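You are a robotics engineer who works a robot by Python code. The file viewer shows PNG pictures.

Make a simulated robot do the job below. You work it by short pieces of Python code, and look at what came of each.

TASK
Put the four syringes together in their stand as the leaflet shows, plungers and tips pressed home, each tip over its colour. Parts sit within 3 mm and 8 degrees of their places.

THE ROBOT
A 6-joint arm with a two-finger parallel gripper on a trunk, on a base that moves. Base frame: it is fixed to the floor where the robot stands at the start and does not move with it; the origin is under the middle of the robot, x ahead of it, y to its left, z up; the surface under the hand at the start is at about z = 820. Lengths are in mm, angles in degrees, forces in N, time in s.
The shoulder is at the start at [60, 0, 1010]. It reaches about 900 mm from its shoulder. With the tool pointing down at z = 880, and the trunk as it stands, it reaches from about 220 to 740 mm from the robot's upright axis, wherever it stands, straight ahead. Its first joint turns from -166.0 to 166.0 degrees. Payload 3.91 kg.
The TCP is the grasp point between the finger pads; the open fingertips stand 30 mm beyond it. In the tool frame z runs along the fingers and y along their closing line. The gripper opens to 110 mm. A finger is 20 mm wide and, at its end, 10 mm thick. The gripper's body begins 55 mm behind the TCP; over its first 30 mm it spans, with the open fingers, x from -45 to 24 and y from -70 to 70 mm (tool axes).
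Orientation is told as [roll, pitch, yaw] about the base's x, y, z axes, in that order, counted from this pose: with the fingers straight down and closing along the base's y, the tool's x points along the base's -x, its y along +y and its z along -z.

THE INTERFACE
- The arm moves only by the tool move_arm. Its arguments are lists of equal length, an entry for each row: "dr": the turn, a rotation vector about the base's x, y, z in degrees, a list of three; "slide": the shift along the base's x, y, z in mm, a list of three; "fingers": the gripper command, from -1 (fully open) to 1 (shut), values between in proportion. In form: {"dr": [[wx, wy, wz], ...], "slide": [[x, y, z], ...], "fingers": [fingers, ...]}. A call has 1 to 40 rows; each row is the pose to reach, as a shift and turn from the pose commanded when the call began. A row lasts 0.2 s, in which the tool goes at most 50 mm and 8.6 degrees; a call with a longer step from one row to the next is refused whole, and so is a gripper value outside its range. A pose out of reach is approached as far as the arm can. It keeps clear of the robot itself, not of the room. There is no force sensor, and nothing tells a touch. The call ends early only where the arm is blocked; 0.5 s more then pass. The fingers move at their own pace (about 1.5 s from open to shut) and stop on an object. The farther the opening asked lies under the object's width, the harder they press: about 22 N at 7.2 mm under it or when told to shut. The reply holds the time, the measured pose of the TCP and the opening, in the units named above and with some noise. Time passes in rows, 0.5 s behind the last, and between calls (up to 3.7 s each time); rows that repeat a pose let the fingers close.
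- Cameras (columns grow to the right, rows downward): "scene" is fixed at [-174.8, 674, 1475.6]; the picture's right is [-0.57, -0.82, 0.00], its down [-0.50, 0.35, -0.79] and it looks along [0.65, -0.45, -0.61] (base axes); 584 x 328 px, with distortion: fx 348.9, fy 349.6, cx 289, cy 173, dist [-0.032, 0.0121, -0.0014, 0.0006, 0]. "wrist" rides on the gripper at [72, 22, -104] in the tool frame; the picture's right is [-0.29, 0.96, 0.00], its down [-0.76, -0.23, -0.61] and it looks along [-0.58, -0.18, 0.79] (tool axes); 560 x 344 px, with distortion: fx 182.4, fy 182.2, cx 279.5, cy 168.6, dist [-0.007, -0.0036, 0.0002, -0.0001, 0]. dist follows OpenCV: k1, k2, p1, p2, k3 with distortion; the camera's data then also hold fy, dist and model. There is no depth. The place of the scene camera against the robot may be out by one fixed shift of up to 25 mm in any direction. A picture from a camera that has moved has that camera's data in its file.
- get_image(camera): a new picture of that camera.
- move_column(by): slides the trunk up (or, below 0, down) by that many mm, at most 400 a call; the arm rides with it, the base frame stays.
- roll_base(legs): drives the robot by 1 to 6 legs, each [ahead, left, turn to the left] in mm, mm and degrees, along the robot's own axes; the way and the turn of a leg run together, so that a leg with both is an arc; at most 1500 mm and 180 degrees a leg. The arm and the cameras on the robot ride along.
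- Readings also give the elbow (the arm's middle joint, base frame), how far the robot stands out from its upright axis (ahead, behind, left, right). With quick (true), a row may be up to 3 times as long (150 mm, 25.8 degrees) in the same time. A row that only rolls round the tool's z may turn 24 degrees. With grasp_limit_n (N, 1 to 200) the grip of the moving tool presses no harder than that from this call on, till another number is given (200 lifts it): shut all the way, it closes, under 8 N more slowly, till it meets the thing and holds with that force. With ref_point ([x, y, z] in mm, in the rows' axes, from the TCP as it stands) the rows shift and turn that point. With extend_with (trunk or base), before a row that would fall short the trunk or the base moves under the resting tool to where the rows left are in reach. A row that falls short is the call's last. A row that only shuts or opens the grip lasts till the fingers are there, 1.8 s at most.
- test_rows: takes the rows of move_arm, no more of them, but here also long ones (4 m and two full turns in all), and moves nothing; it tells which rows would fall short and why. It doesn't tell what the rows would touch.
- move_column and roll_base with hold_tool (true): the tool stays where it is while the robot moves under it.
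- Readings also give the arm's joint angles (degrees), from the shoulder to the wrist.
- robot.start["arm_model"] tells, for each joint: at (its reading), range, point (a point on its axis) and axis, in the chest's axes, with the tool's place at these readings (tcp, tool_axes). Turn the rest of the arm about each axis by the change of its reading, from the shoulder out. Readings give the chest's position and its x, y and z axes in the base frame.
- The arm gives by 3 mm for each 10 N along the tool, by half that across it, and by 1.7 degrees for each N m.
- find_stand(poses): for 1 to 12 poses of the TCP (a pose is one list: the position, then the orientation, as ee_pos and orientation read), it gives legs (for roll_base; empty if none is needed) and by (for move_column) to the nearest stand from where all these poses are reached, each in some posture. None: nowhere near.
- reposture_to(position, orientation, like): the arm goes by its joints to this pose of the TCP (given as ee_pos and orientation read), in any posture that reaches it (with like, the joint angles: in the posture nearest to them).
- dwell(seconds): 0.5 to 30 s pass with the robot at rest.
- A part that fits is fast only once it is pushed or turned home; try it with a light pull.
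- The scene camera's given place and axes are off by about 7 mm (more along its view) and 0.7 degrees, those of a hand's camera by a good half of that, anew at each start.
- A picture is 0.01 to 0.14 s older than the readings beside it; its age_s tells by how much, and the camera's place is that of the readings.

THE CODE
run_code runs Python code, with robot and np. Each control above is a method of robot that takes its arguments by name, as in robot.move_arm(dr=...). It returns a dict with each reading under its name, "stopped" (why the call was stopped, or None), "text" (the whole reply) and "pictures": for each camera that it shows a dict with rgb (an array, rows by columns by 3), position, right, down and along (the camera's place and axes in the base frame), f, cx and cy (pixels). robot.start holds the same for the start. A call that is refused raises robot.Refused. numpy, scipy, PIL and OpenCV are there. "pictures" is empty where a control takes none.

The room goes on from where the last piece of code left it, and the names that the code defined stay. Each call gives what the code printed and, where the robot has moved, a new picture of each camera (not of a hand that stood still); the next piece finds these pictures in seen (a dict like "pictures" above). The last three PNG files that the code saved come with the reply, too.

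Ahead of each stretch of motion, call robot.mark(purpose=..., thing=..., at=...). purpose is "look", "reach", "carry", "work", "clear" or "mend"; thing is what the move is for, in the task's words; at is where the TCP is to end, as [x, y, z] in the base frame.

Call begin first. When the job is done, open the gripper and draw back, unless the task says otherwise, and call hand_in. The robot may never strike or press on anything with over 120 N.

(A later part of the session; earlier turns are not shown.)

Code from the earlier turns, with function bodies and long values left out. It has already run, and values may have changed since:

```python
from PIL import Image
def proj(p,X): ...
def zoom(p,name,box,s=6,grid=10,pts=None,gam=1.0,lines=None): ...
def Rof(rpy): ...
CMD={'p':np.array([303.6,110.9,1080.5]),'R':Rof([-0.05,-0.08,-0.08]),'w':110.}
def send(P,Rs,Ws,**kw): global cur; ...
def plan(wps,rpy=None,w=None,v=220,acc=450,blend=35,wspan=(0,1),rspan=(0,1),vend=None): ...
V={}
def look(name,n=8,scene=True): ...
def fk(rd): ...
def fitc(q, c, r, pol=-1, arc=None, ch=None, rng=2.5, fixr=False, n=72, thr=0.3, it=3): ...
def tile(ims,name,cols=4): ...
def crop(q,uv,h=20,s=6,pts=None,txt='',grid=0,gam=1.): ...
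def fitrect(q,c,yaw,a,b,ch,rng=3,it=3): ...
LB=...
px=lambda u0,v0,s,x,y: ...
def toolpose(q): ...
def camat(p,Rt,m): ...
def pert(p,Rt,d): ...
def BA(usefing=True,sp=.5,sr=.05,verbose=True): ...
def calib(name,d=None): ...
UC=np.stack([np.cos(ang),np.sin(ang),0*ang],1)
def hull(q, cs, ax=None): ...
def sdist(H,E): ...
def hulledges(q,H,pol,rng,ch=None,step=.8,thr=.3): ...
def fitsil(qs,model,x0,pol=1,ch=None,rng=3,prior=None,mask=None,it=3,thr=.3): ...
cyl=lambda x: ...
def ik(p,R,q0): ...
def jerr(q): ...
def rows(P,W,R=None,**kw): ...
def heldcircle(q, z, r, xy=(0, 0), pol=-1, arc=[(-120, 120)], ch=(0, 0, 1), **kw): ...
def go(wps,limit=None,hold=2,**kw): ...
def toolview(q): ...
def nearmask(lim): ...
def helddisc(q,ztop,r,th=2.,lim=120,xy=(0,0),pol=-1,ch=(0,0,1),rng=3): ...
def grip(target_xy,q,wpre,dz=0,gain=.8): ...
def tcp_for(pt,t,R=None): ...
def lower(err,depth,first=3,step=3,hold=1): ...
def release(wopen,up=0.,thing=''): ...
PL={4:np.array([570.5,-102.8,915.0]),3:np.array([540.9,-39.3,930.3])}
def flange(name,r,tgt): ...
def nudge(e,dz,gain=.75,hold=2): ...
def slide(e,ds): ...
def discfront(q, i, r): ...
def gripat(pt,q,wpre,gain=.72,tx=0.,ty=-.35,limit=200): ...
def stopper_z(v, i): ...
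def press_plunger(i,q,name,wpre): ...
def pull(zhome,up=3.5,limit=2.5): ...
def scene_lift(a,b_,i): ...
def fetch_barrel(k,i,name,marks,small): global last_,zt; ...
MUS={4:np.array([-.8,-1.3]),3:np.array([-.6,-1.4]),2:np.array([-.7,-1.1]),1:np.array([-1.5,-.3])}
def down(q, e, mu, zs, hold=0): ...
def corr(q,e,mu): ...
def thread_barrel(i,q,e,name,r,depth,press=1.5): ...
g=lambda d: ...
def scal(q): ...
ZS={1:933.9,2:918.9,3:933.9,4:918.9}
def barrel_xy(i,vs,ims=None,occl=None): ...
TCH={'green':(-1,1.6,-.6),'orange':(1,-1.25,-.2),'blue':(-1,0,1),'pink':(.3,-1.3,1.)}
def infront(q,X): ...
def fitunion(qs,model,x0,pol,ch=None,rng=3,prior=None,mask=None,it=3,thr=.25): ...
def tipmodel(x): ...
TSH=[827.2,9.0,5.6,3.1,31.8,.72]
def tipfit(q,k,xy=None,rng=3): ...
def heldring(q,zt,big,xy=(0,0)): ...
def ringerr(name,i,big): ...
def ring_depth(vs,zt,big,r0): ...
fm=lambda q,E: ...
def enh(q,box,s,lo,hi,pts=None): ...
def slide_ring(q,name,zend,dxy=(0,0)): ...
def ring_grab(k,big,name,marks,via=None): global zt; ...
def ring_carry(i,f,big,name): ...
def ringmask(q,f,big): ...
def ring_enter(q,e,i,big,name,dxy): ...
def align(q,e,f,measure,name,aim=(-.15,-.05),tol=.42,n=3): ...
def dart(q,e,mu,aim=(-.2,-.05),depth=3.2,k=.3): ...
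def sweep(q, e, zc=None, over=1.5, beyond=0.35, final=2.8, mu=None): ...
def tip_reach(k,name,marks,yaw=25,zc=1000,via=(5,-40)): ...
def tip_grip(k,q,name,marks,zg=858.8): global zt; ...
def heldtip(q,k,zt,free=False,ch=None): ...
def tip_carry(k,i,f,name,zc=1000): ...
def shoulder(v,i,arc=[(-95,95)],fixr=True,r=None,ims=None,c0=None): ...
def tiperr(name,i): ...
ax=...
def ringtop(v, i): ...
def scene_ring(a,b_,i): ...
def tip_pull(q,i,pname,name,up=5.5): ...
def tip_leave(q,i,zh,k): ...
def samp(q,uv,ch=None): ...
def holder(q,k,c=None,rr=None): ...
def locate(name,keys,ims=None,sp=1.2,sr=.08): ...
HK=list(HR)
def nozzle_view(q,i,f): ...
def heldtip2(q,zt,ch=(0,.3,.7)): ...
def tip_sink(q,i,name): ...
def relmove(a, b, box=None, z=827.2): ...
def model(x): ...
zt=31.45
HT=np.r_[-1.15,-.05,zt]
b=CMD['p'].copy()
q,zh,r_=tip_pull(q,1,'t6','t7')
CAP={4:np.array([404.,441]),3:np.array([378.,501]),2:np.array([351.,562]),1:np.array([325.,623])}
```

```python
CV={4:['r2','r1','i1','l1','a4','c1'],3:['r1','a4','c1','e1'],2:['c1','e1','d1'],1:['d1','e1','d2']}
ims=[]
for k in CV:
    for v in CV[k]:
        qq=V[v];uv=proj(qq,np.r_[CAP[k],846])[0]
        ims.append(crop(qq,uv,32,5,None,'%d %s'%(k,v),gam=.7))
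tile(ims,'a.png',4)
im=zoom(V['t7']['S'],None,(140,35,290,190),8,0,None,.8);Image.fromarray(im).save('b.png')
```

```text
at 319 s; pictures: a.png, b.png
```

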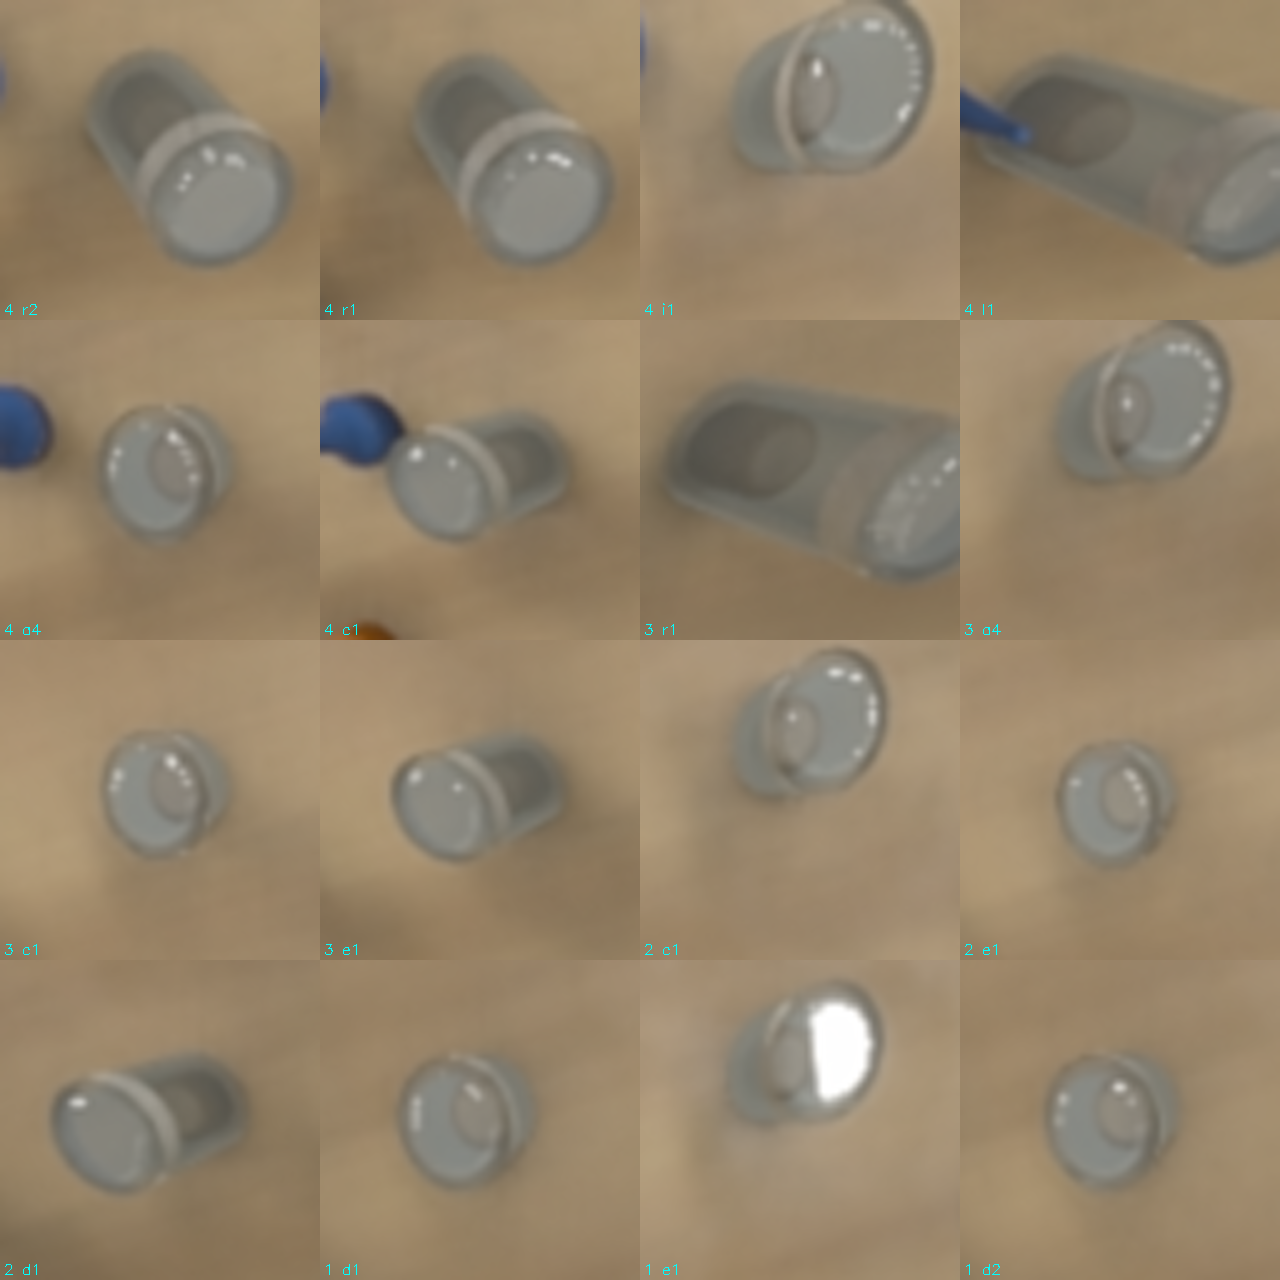

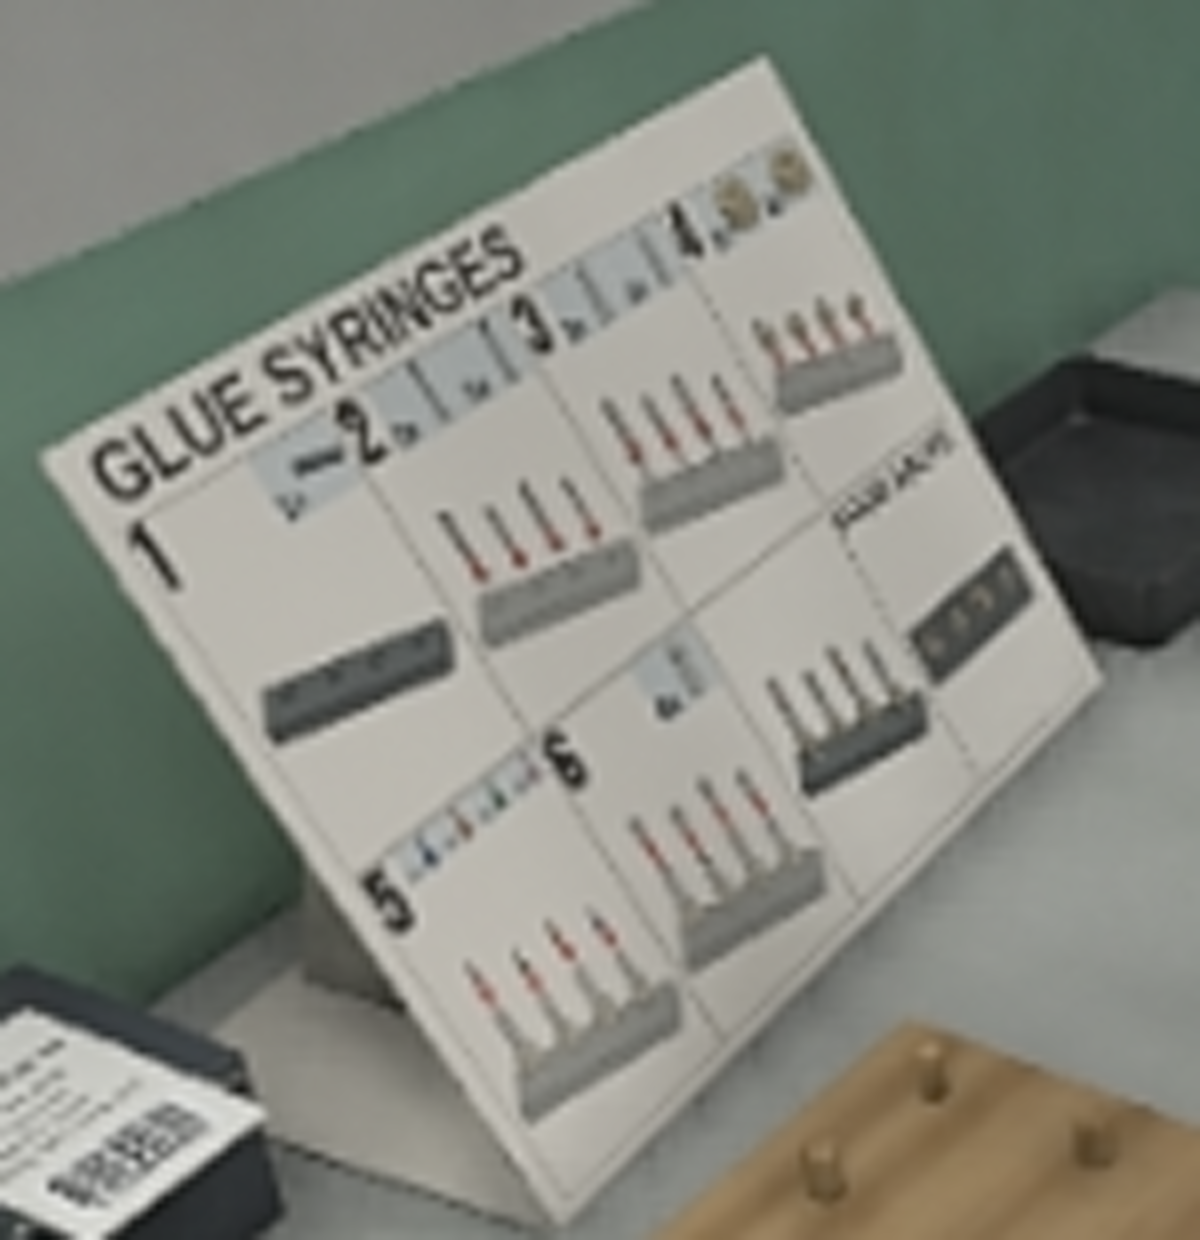

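```python
CH_CAP=(-.8,0,1.1)
ims=[];CF={}
for k in CV:
    qs=[V[v] for v in CV[k]]
    model=lambda x:[(np.array([x[0],x[1],827.2]),x[2]),(np.array([x[0],x[1],x[3]]),x[4])]
    x=np.r_[CAP[k],8.3,864,8.3]
    for rng in(5,3):
        x,Es,er=fitsil(qs,model,x,-1,CH_CAP,rng=rng,prior=[9,9,1,3,1])
    print(k,x,er);CF[k]=x
    for v,qq,E in zip(CV[k],qs,Es):
        uv=proj(qq,np.r_[x[:2],846])[0];ims.append(crop(qq,uv,32,5,np.r_[hull(qq,model(x))],'%d %s'%(k,v),gam=.7))
tile(ims,'a.png',4)
```

```text
4 [402.03 442.04   8.1  865.01   8.08] 0.31105482769667464
3 [376.2  501.66   8.23 866.57   6.38] 0.3342057064856986
2 [350.47 561.26   8.09 865.89   6.53] 0.30474837976208646
1 [324.87 620.75   8.65 867.79   5.88] 0.3977440379088011
at 319 s; pictures: a.png
```

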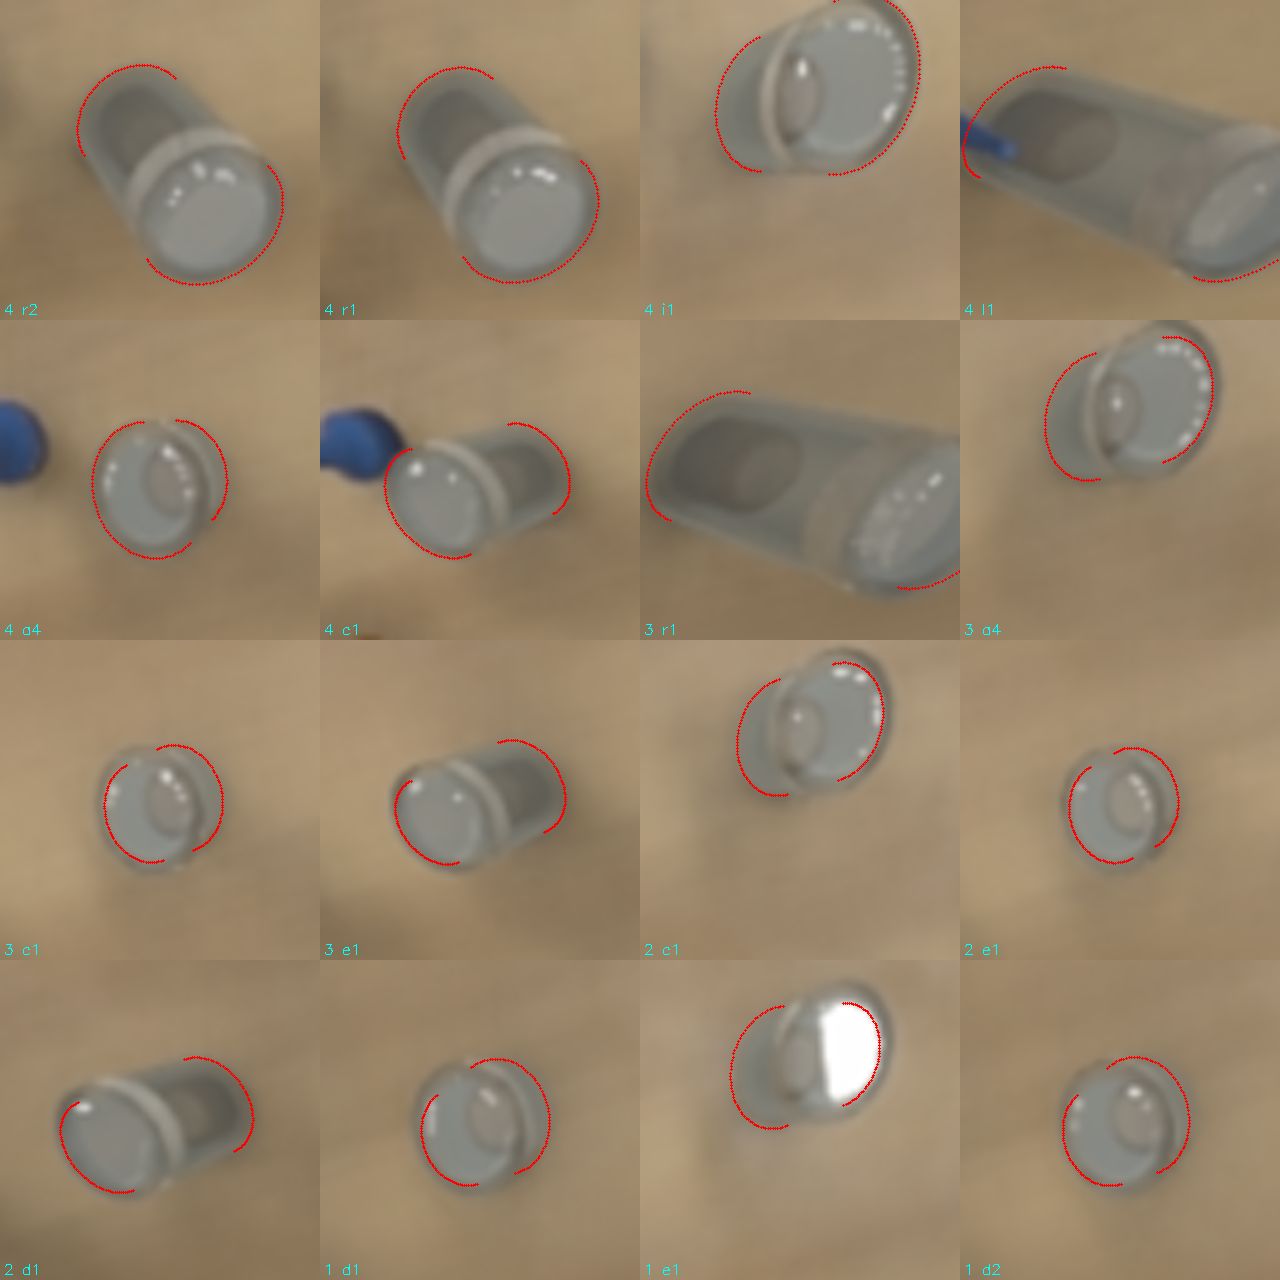

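```python
RC=8.0;HC=37.8
capm=lambda x:[(np.array([x[0],x[1],827.2]),RC),(np.array([x[0],x[1],827.2+HC]),RC)]
for k in CV:
    qs=[V[v] for v in CV[k]]
    x,Es,er=fitsil(qs,capm,CF[k][:2],-1,(-1,0,1),rng=2);print(k,x,er);CAP[k]=x
def cap_reach(k,name,zc=1008,via=(8,-40),zg=875.):
    robot.mark(purpose='reach',thing='cap',at=[*CAP[k],zg])
    T=np.r_[CAP[k],zg+3]+[1.5,1.3,0]
    P,Rs,Ws=plan([[*CMD['p'][:2],zc],[*(T[:2]+np.array(via)),min(zc,990)],[*T[:2],935],T+[0,0,4]],w=34,blend=30,v=240,wspan=(0.2,.6),rpy=[0,0,25])
    P+=[T+[0,0,1.5],T,T];Rs+=[Rs[-1]]*3;Ws+=[Ws[-1]]*3;send(P,Rs,Ws)
    look(name);q=locate(name,HK)
    x,Es,er=fitsil([q],capm,CAP[k],-1,(-1,0,1),rng=4,mask=lambda qq,E,x:E[:,1]<165);q['cap']=x
    print('cap',x,'rms %.2f'%er,'in tool',q['tR'].T@(np.r_[x,827.2]-q['tp']));zoom(q,'a.png',(230,100,320,200),9,10,Es[0]);return q
tip_leave(q,1,zh,'pink')
q=cap_reach(4,'u1')
```

```text
4 [401.97 442.08] 0.2011925850833592
3 [376.13 501.67] 0.29883999198055555
2 [350.27 561.49] 0.19763829505160033
1 [324.28 621.34] 0.30045963827218
cmd [481.55  87.47 964.58] [ 0.  0. 25.] read [479.2, 85.9, 963.9] [-0.1, 0.0, 25.1] w 25.6 t 320.4 
cmd [403.47 443.38 878.  ] [ 0.  0. 25.] read [402.3, 443.3, 877.4] [0.1, 0.1, 24.9] w 33.6 t 324.2 
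u1 true [403.3  444.84 876.82] [-0.02  0.21 24.95] true-cmd [-0.17  1.47 -1.18] marks ['H2', 'H1'] rms 0.07
cap [401.85 442.65] rms 0.20 in tool [ 2.06 -1.36 49.63]
at 324 s; pictures: scene, wrist, a.png
```

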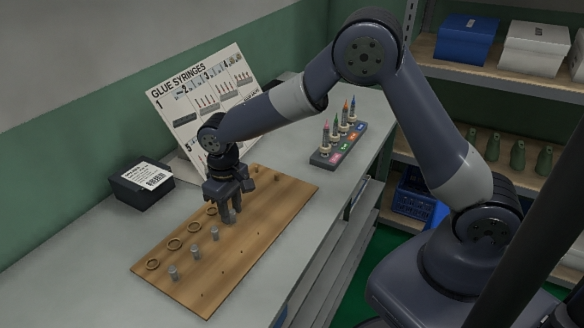

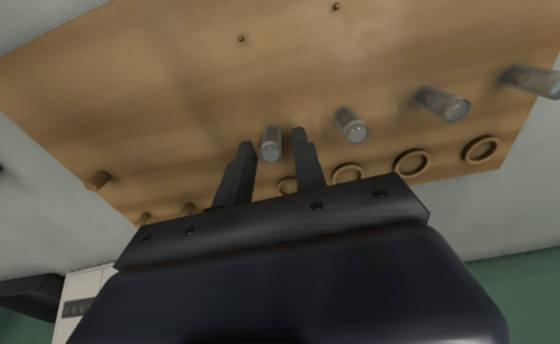

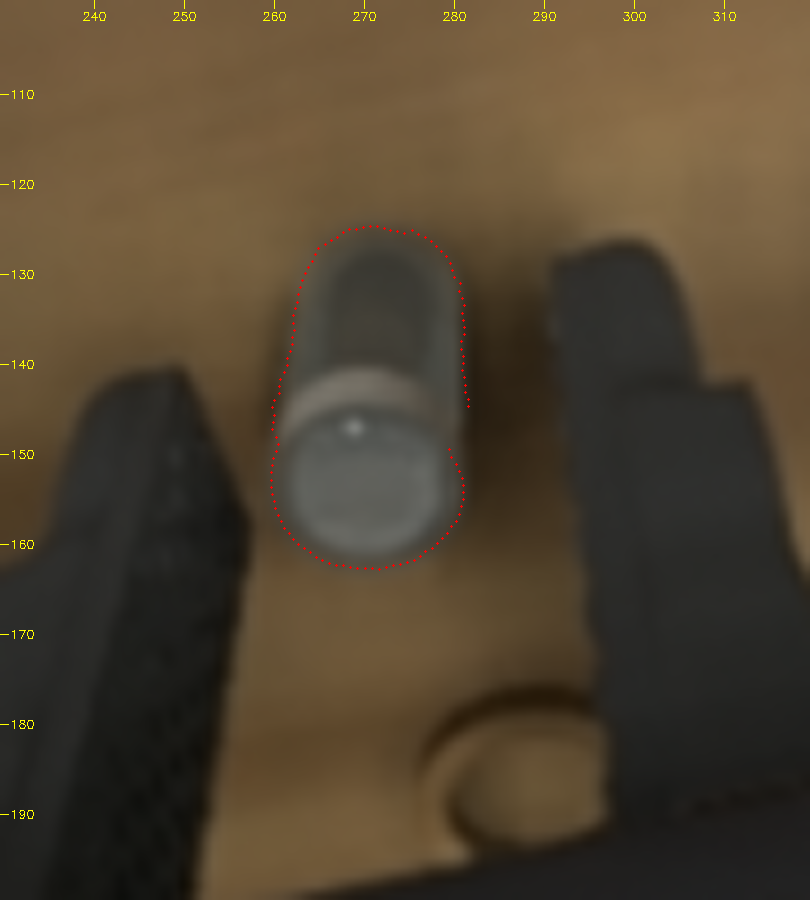

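```python
def cap_grip(k,q,name,zg=875.):
    global zt,HT
    t_=q['tR'].T@(np.r_[q['cap'],827.2]-q['tp']);assert np.abs(t_[:2]).max()<6
    now=q['tp']-CMD['p']
    t=np.r_[q['cap']-(.65*now[:2]+.35*np.array([-1.3,-1.0])),zg-now[2]*.7]
    rows([t+[0,0,1.2],t,t,t,t],[31,26,0,0,0],grasp_limit_n=14)
    look(name);q=locate(name,HK);zt=q['tp'][2]-827.2;print('zt',zt)
    return q
def heldcap(q,zt,ch=(-1,0,1),pol=-1,rng=3,x0=(0,0,0)):
    T=toolview(q)
    def model(x):
        a=np.array([-x[0],x[1],-zt]);return [(a,RC),(a+np.array([-x[2],0,1.])*HC,RC)]
    mk=lambda qq,E,x:(E[:,1]<131)|((E[:,1]<135)&(E[:,0]<270))|((E[:,1]>158)&(E[:,0]>266)&(E[:,0]<278))
    x,Es,e=fitsil([T],model,x0,pol,ch,rng=rng,mask=mk,prior=[9,.6,.03],thr=.2)
    print('  cap',x[:2],'lean %.2f'%np.degrees(x[2]),'rms %.2f'%e,len(Es[0]));return dict(t=np.r_[x[:2],zt],E=Es[0],H=hull(T,model(x)),x=x)
q=cap_grip(4,q,'u2')
f=heldcap(q,zt)
tile([enh(q,(250,110,300,175),12,0,130),enh(q,(250,110,300,175),12,0,130,f['E'])],'a.png')
```

```text
cmd [402.41 442.05 875.83] [ 0.  0. 25.] read [401.0, 441.0, 876.5] [0.0, 0.1, 24.9] w 15.5 t 325.9 
u2 true [400.8  442.64 875.37] [-0.09  0.09 24.92] true-cmd [-1.61  0.59 -0.45] marks ['H2', 'H1'] rms 0.16
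zt 48.172171764740824
  cap [-0.84  0.09] lean 0.15 rms 0.02 42
at 326 s; pictures: scene, wrist, a.png
```

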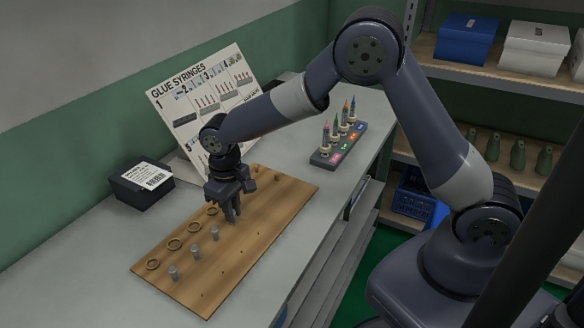

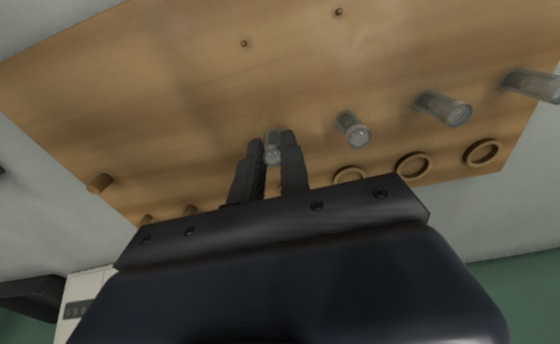

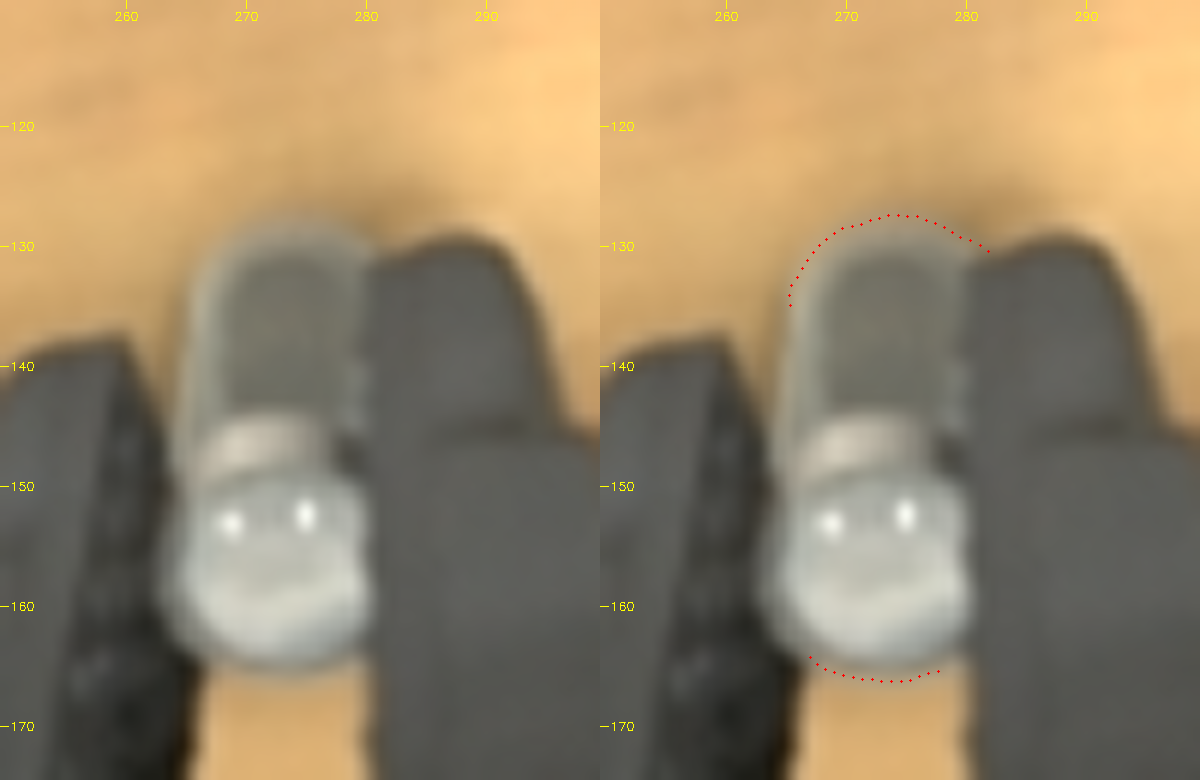

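```python
TK={1:'pink',2:'green',3:'orange',4:'blue'}
def mounted(qs,i,hubonly=False,rng=2.5):
    model=lambda x:tipmodel([x[0],x[1],ZS[i]+x[2],*TSH[1:]])
    x,Es,e=fitunion(qs,model,np.r_[PL[i][:2],0],-1,TCH[TK[i]],rng=rng,prior=[9,9,.7]);return x,Es,e
for i in(2,3,4):
    x,Es,er=mounted([V[v] for v in('t3','t5','t7')+(('s3','s5') if i<4 else ())],i);print(i,x-np.r_[PL[i][:2],0],er)
def cap_carry(i,f,name,zc=1032):
    T=tcp_for(np.r_[PL[i][:2],ZS[i]+32+6],[f['t'][0],0,zt],Rof([0,0,25]))-np.r_[MUS[i],.4]
    robot.mark(purpose='carry',thing='cap',at=[T[0],T[1],ZS[i]+zt])
    p=CMD['p'];d=T[:2]-p[:2];L_=np.linalg.norm(d);d/=L_
    go([[*p[:2],945],[*(p[:2]+d*min(130,L_*.35)),zc],[*T[:2],max(zc,T[2]+14)],T],blend=26,v=230,rpy=[0,0,25])
    look(name,n=20);q=locate(name,list(LB));return q
q=cap_carry(4,f,'u3')
x,Es,er=mounted([q],4);print(x-np.r_[PL[4][:2],0],er)
tile([enh(q,(250,100,300,175),12,10,150),enh(q,(250,100,300,175),12,10,150,np.r_[f['E'],Es[0]])],'a.png')
```

```text
2 [ 0.04 -0.22  0.46] 0.19831098262810332
3 [-0.14 -0.23  0.21] 0.33062131665641037
4 [ 3.48 -3.84 -2.95] 0.19822182112699016
cmd [ 570.63 -102.   1004.67] [ 0.  0. 25.] read [568.5, -102.8, 1004.3] [0.1, 0.1, 24.9] w 15.5 t 330.7 
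u3 true [ 570.4  -103.   1003.71] [-0.02  0.2  24.97] true-cmd [-0.22 -1.01 -0.96] marks ['Lpink', 'Lgreen', 'Lor', 'Lblue'] rms 0.22
[ 3.98  0.73 -8.6 ] 0.20136440935991562
at 331 s; pictures: scene, wrist, a.png
```

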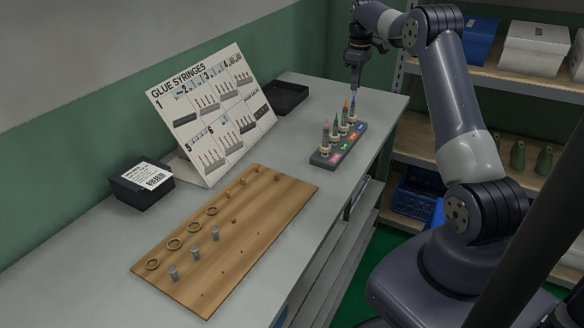

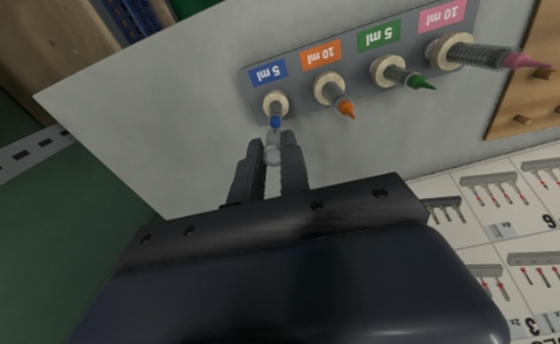

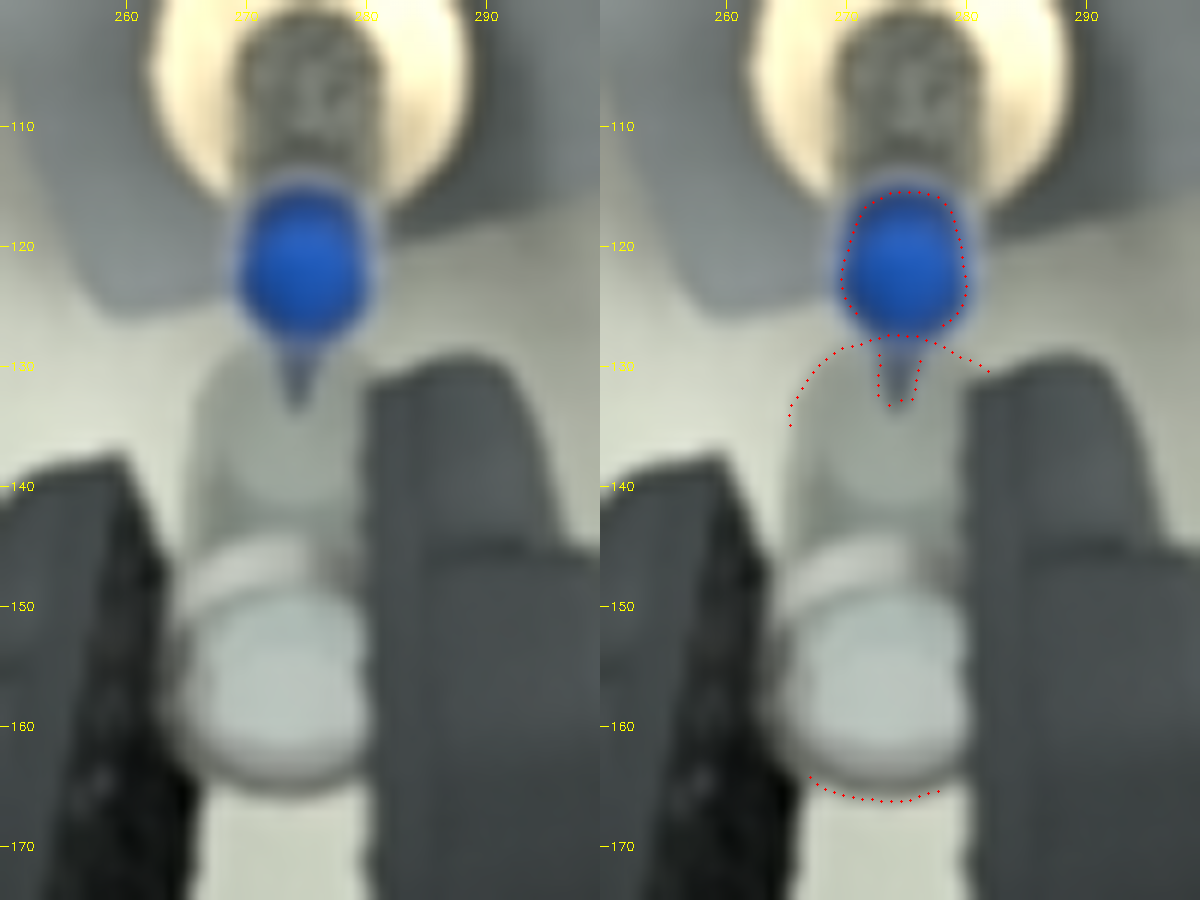

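```python
ims=[]
for i,vs in((4,('t3','t5','t7','u3')),(3,('t3','t7','s5','u3')),(2,('t3','t7','s5','u3'))):
    for v in vs:
        qq=V[v];uv=proj(qq,np.r_[PL[i][:2],ZS[i]+14])[0]
        pts=np.concatenate([hull(qq,cs)[::2] for cs in tipmodel([*PL[i][:2],ZS[i],*TSH[1:]])])
        ims.append(crop(qq,uv,22,8,pts,'%d %s'%(i,v),gam=.8))
tile(ims,'a.png',4)
Image.fromarray(zoom(V['u3']['S'],None,(305,60,385,175),10,0,None,.8)).save('b.png')
```

```text
at 331 s; pictures: a.png, b.png
```

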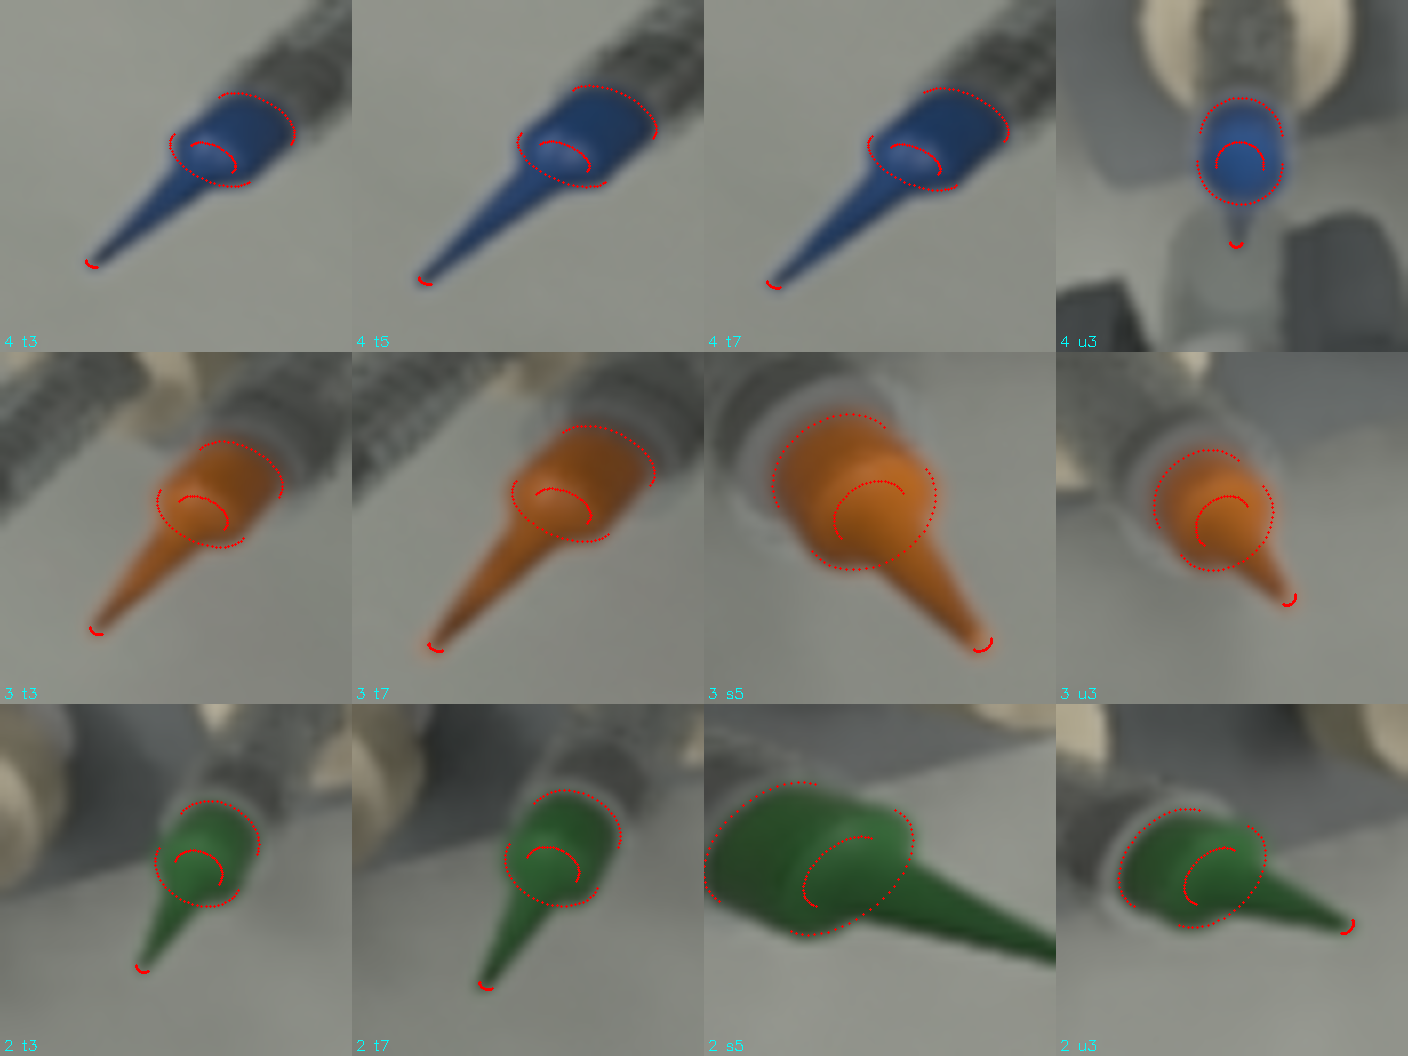

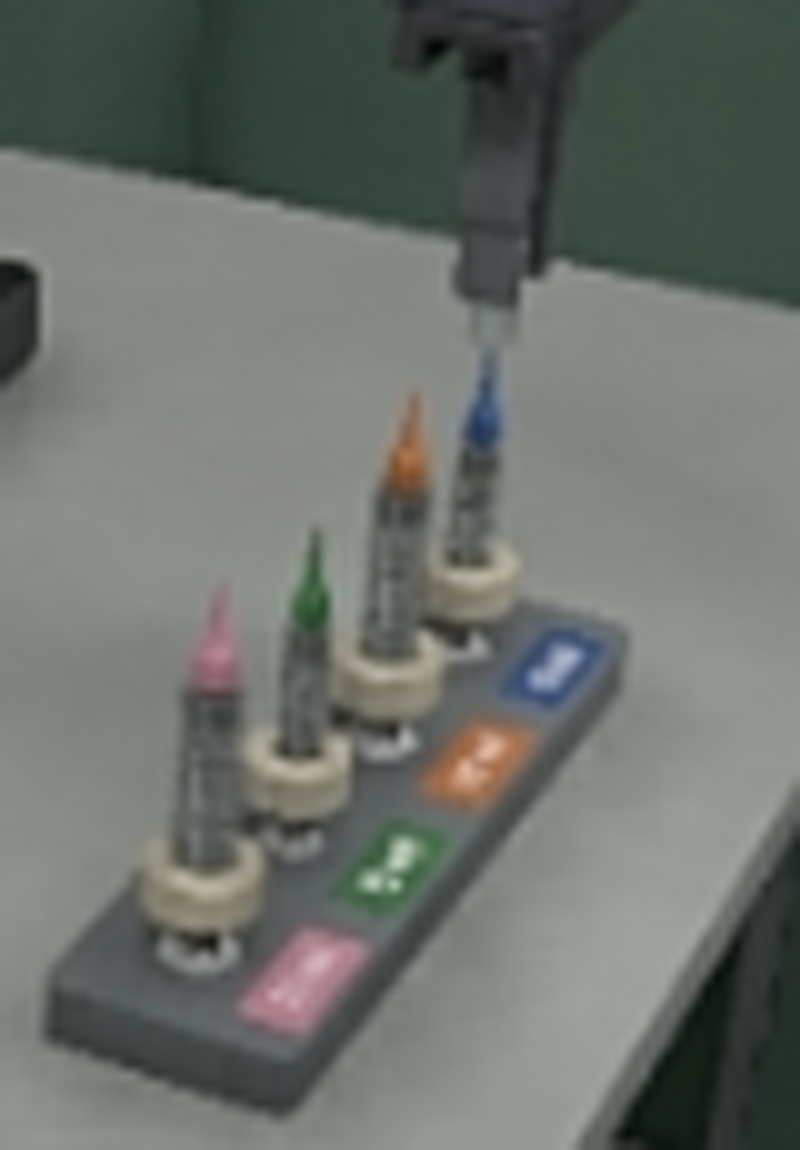

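```python
def hubxy(qs,i,rng=2):
    model=lambda x:tipmodel([x[0],x[1],ZS[i],*TSH[1:]])
    x,Es,e=fitunion(qs,model,PL[i][:2],-1,TCH[TK[i]],rng=rng);return x,Es,e
HB={}
x,Es,er=hubxy([q],4);print(x-PL[4][:2],er);HB[4]=x
def caperr(name,i):
    look(name);q=locate(name,list(LB));e=q['tp']+q['tR']@HT-np.r_[HB[i],ZS[i]+9];print('  mouth against the hub top',e);return q,e
def cap_sink(q,i,name):
    e=q['tp']+q['tR']@HT-np.r_[HB[i],ZS[i]+9];print(e);assert np.linalg.norm(e[:2])<5
    now=(q['tp']-q['cmd'][0])[:2];z0=q['tp'][2]-e[2]
    down(q,e,.3*now+.7*(MUS[i]+[0,.5]),[z0+h for h in(23,17,11,6.5,3.8,2.7)],hold=0)
    return caperr(name,i)
HT=np.r_[f['t'][0],.05,zt]
q,e=cap_sink(q,4,'u4')
tile([enh(V[v],(250,100,300,175),12,10,150) for v in('u3','u4')],'a.png')
```

```text
[0.79 0.42] 0.25244881655958684
[-0.38 -0.16 27.64]
cmd [ 571.31 -101.94  978.37] [ 0.  0. 25.] read [570.3, -103.6, 977.9] [0.1, 0.1, 24.9] w 15.5 t 332.2 
u4 true [ 571.26 -102.79  978.56] [ 0.03  0.19 25.01] true-cmd [-0.05 -0.85  0.19] marks ['Lpink', 'Lgreen', 'Lor', 'Lblue'] rms 0.10
  mouth against the hub top [0.46 0.09 2.49]
at 332 s; pictures: scene, wrist, a.png
```

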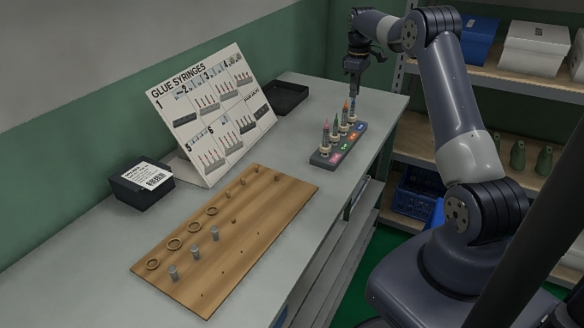

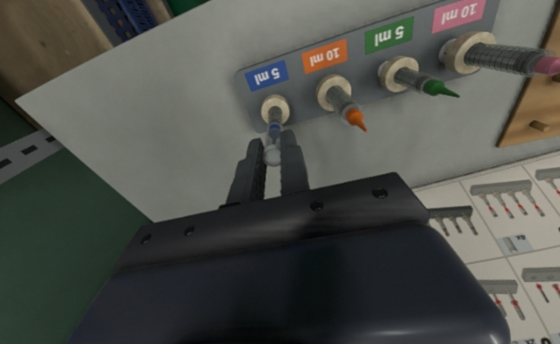

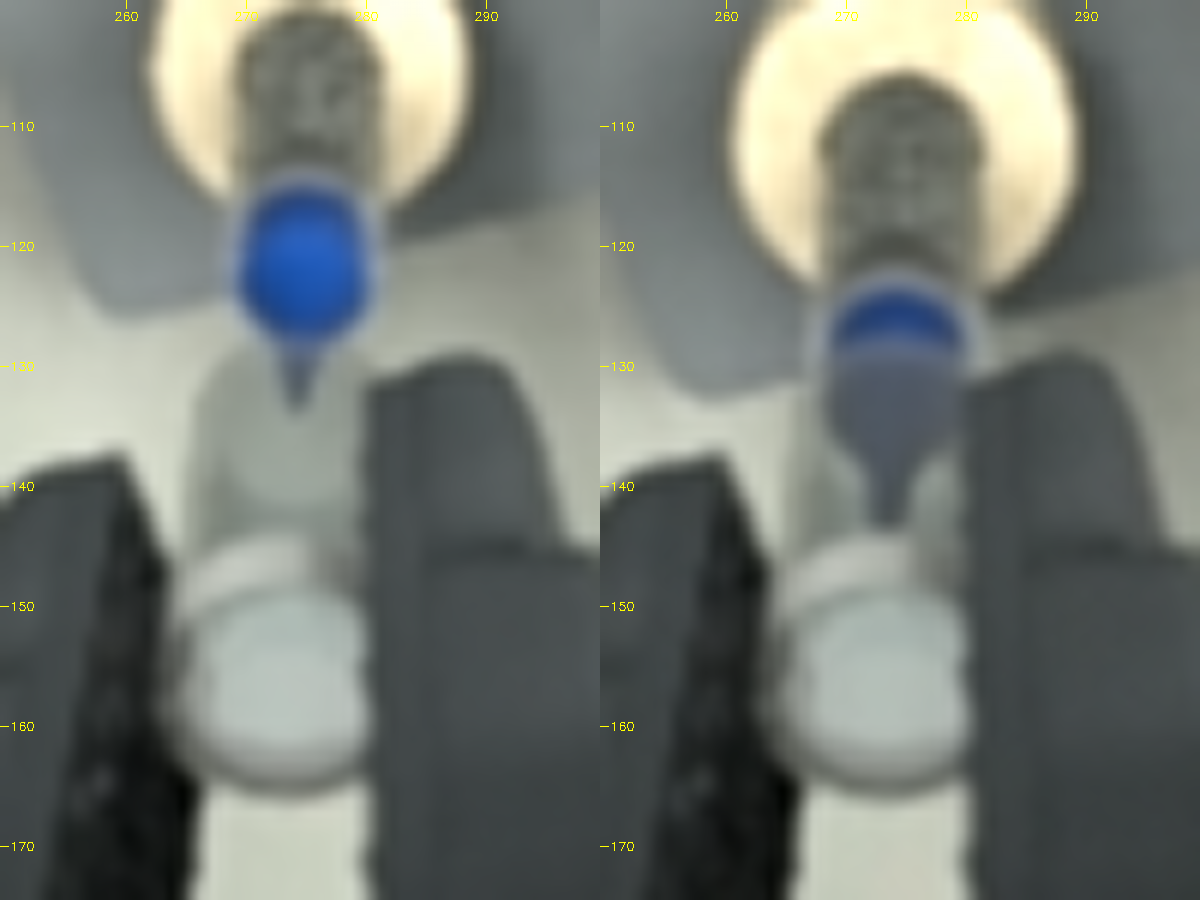

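```python
s_=shoulder('u4',4,arc=[(-45,45)]);print(s_['c'][:2]-PL[4][:2],s_['rms'])
HB[4]=PL[4][:2]+.5*(HB[4]-PL[4][:2])+.25*(s_['c'][:2]-PL[4][:2]);print(HB[4]-PL[4][:2])
e=q['tp']+q['tR']@HT-np.r_[HB[4],ZS[4]+9];print(e)
sweep(q,e,over=1.0,beyond=.15,final=3.8,mu=MUS[4]+[0,.4])
q,e=caperr('u5',4)
tile([enh(V[v],(250,100,300,175),12,10,150) for v in('u4','u5')],'a.png')
```

```text
[0.22 0.35] 0.10476955954751666
[0.45 0.3 ]
[0.81 0.21 2.49]
cmd [ 570.59 -102.18  972.27] [ 0.  0. 25.] read [568.9, -102.7, 975.9] [0.0, 0.0, 24.9] w 15.5 t 333.4 
u5 true [ 570.13 -102.51  976.57] [-0.22  0.09 24.97] true-cmd [-0.46 -0.33  4.29] marks ['Lpink', 'Lgreen', 'Lor', 'Lblue'] rms 0.37
  mouth against the hub top [-0.16  0.33  0.49]
at 333 s; pictures: scene, wrist, a.png
```

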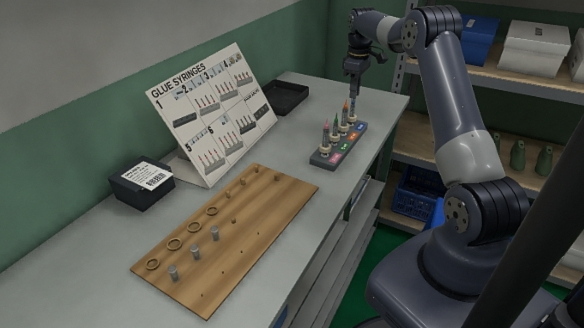

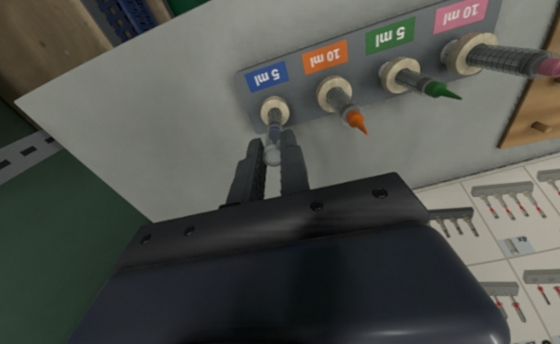

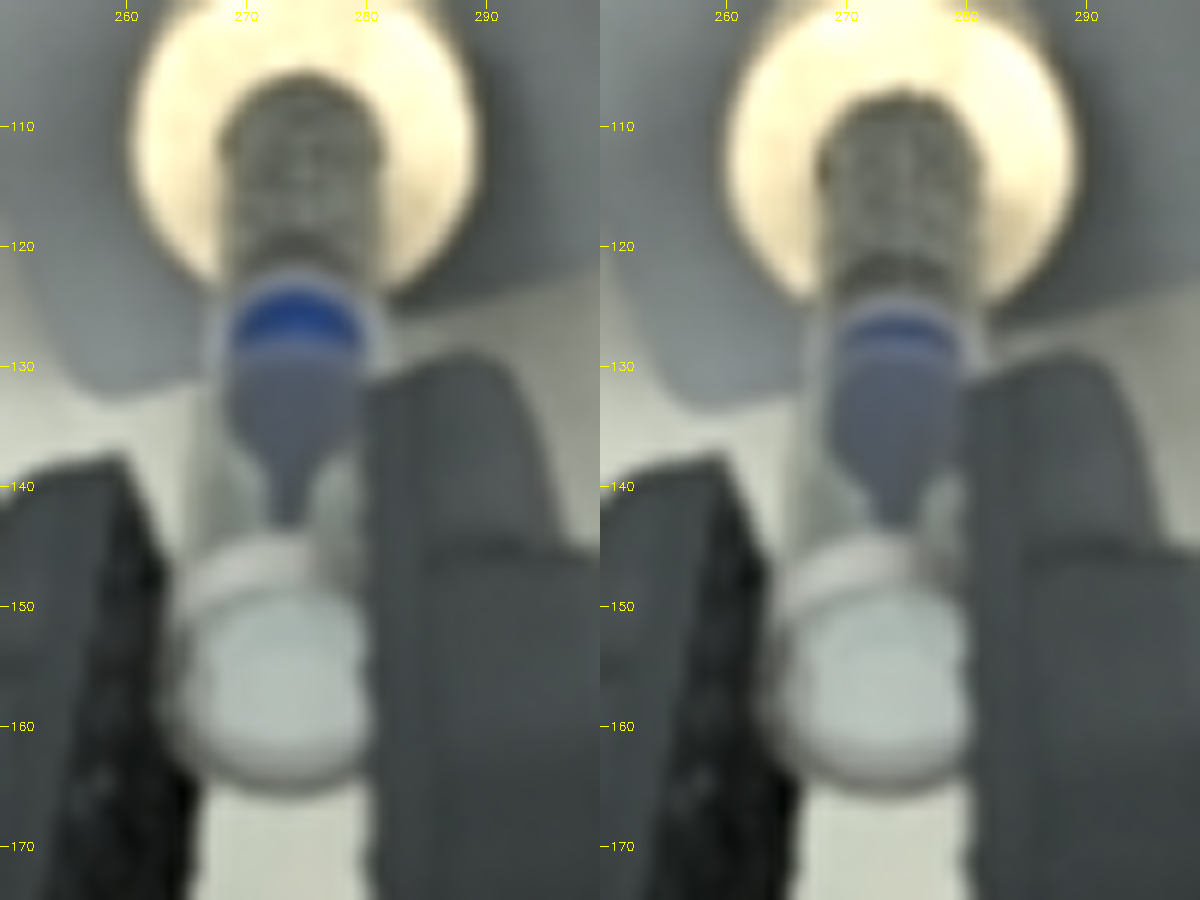

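```python
import matplotlib;matplotlib.use('Agg');import matplotlib.pyplot as plt
def toolpts(q,P): return proj(q,q['tp']+(q['tR']@np.array(P).T).T)
fig,ax=plt.subplots(2,2,figsize=(15,11))
rr=np.arange(112,172,.1)
for v,c in(('u2','k'),('u3','r'),('u4','g'),('u5','b')):
    qq=V[v]
    line=np.stack([274.6+(rr-125)*(-1.5/35),rr],1)
    ax[0,0].plot(rr,samp(qq,line,(.6,.4,0)),c,label=v);ax[0,1].plot(rr,samp(qq,line,(-1,0,1)),c)
    cc=np.arange(260,290,.1)
    ax[1,0].plot(cc,samp(qq,np.stack([cc,cc*0+134.],1),(.6,.4,0)),c)
    ax[1,1].plot(cc,samp(qq,np.stack([cc,cc*0+126.5],1),(.6,.4,0)),c)
for a in ax.ravel():a.grid();a.minorticks_on();a.grid(which='minor',alpha=.25)
ax[0,0].legend();plt.tight_layout();plt.savefig('a.png',dpi=90)
U3=np.c_[UC[:,:2],np.zeros(len(UC))]
ims=[]
for v in('u3','u4','u5'):
    qq=V[v]
    cb=toolpts(qq,HT+7.9*U3);ct=toolpts(qq,HT-[0,0,HC]+7.9*U3)
    hb=proj(qq,np.r_[HB[4],ZS[4]]+5.6*U3);ht=proj(qq,np.r_[HB[4],ZS[4]+9]+5.6*U3);sh=proj(qq,np.r_[HB[4],ZS[4]]+7.6*U3)
    print(v,'cap bottom',cb.min(0),cb.max(0),'cap top',ct.min(0),ct.max(0));print('   hub bottom',hb.min(0),hb.max(0),'hub top',ht.min(0),ht.max(0),'shoulder',sh.min(0),sh.max(0))
    ims.append(enh(qq,(258,112,292,170),14,10,140,np.r_[cb[::3],ct[::3],hb[::3],ht[::3]]))
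tile(ims,'b.png')
```

```text
Traceback (most recent call last):
  File "code137", line 1, in <module>
    import matplotlib;matplotlib.use('Agg');import matplotlib.pyplot as plt
    ^^^^^^^^^^^^^^^^^
ModuleNotFoundError: No module named 'matplotlib'
at 333 s; pictures: none, as the robot has not moved
```

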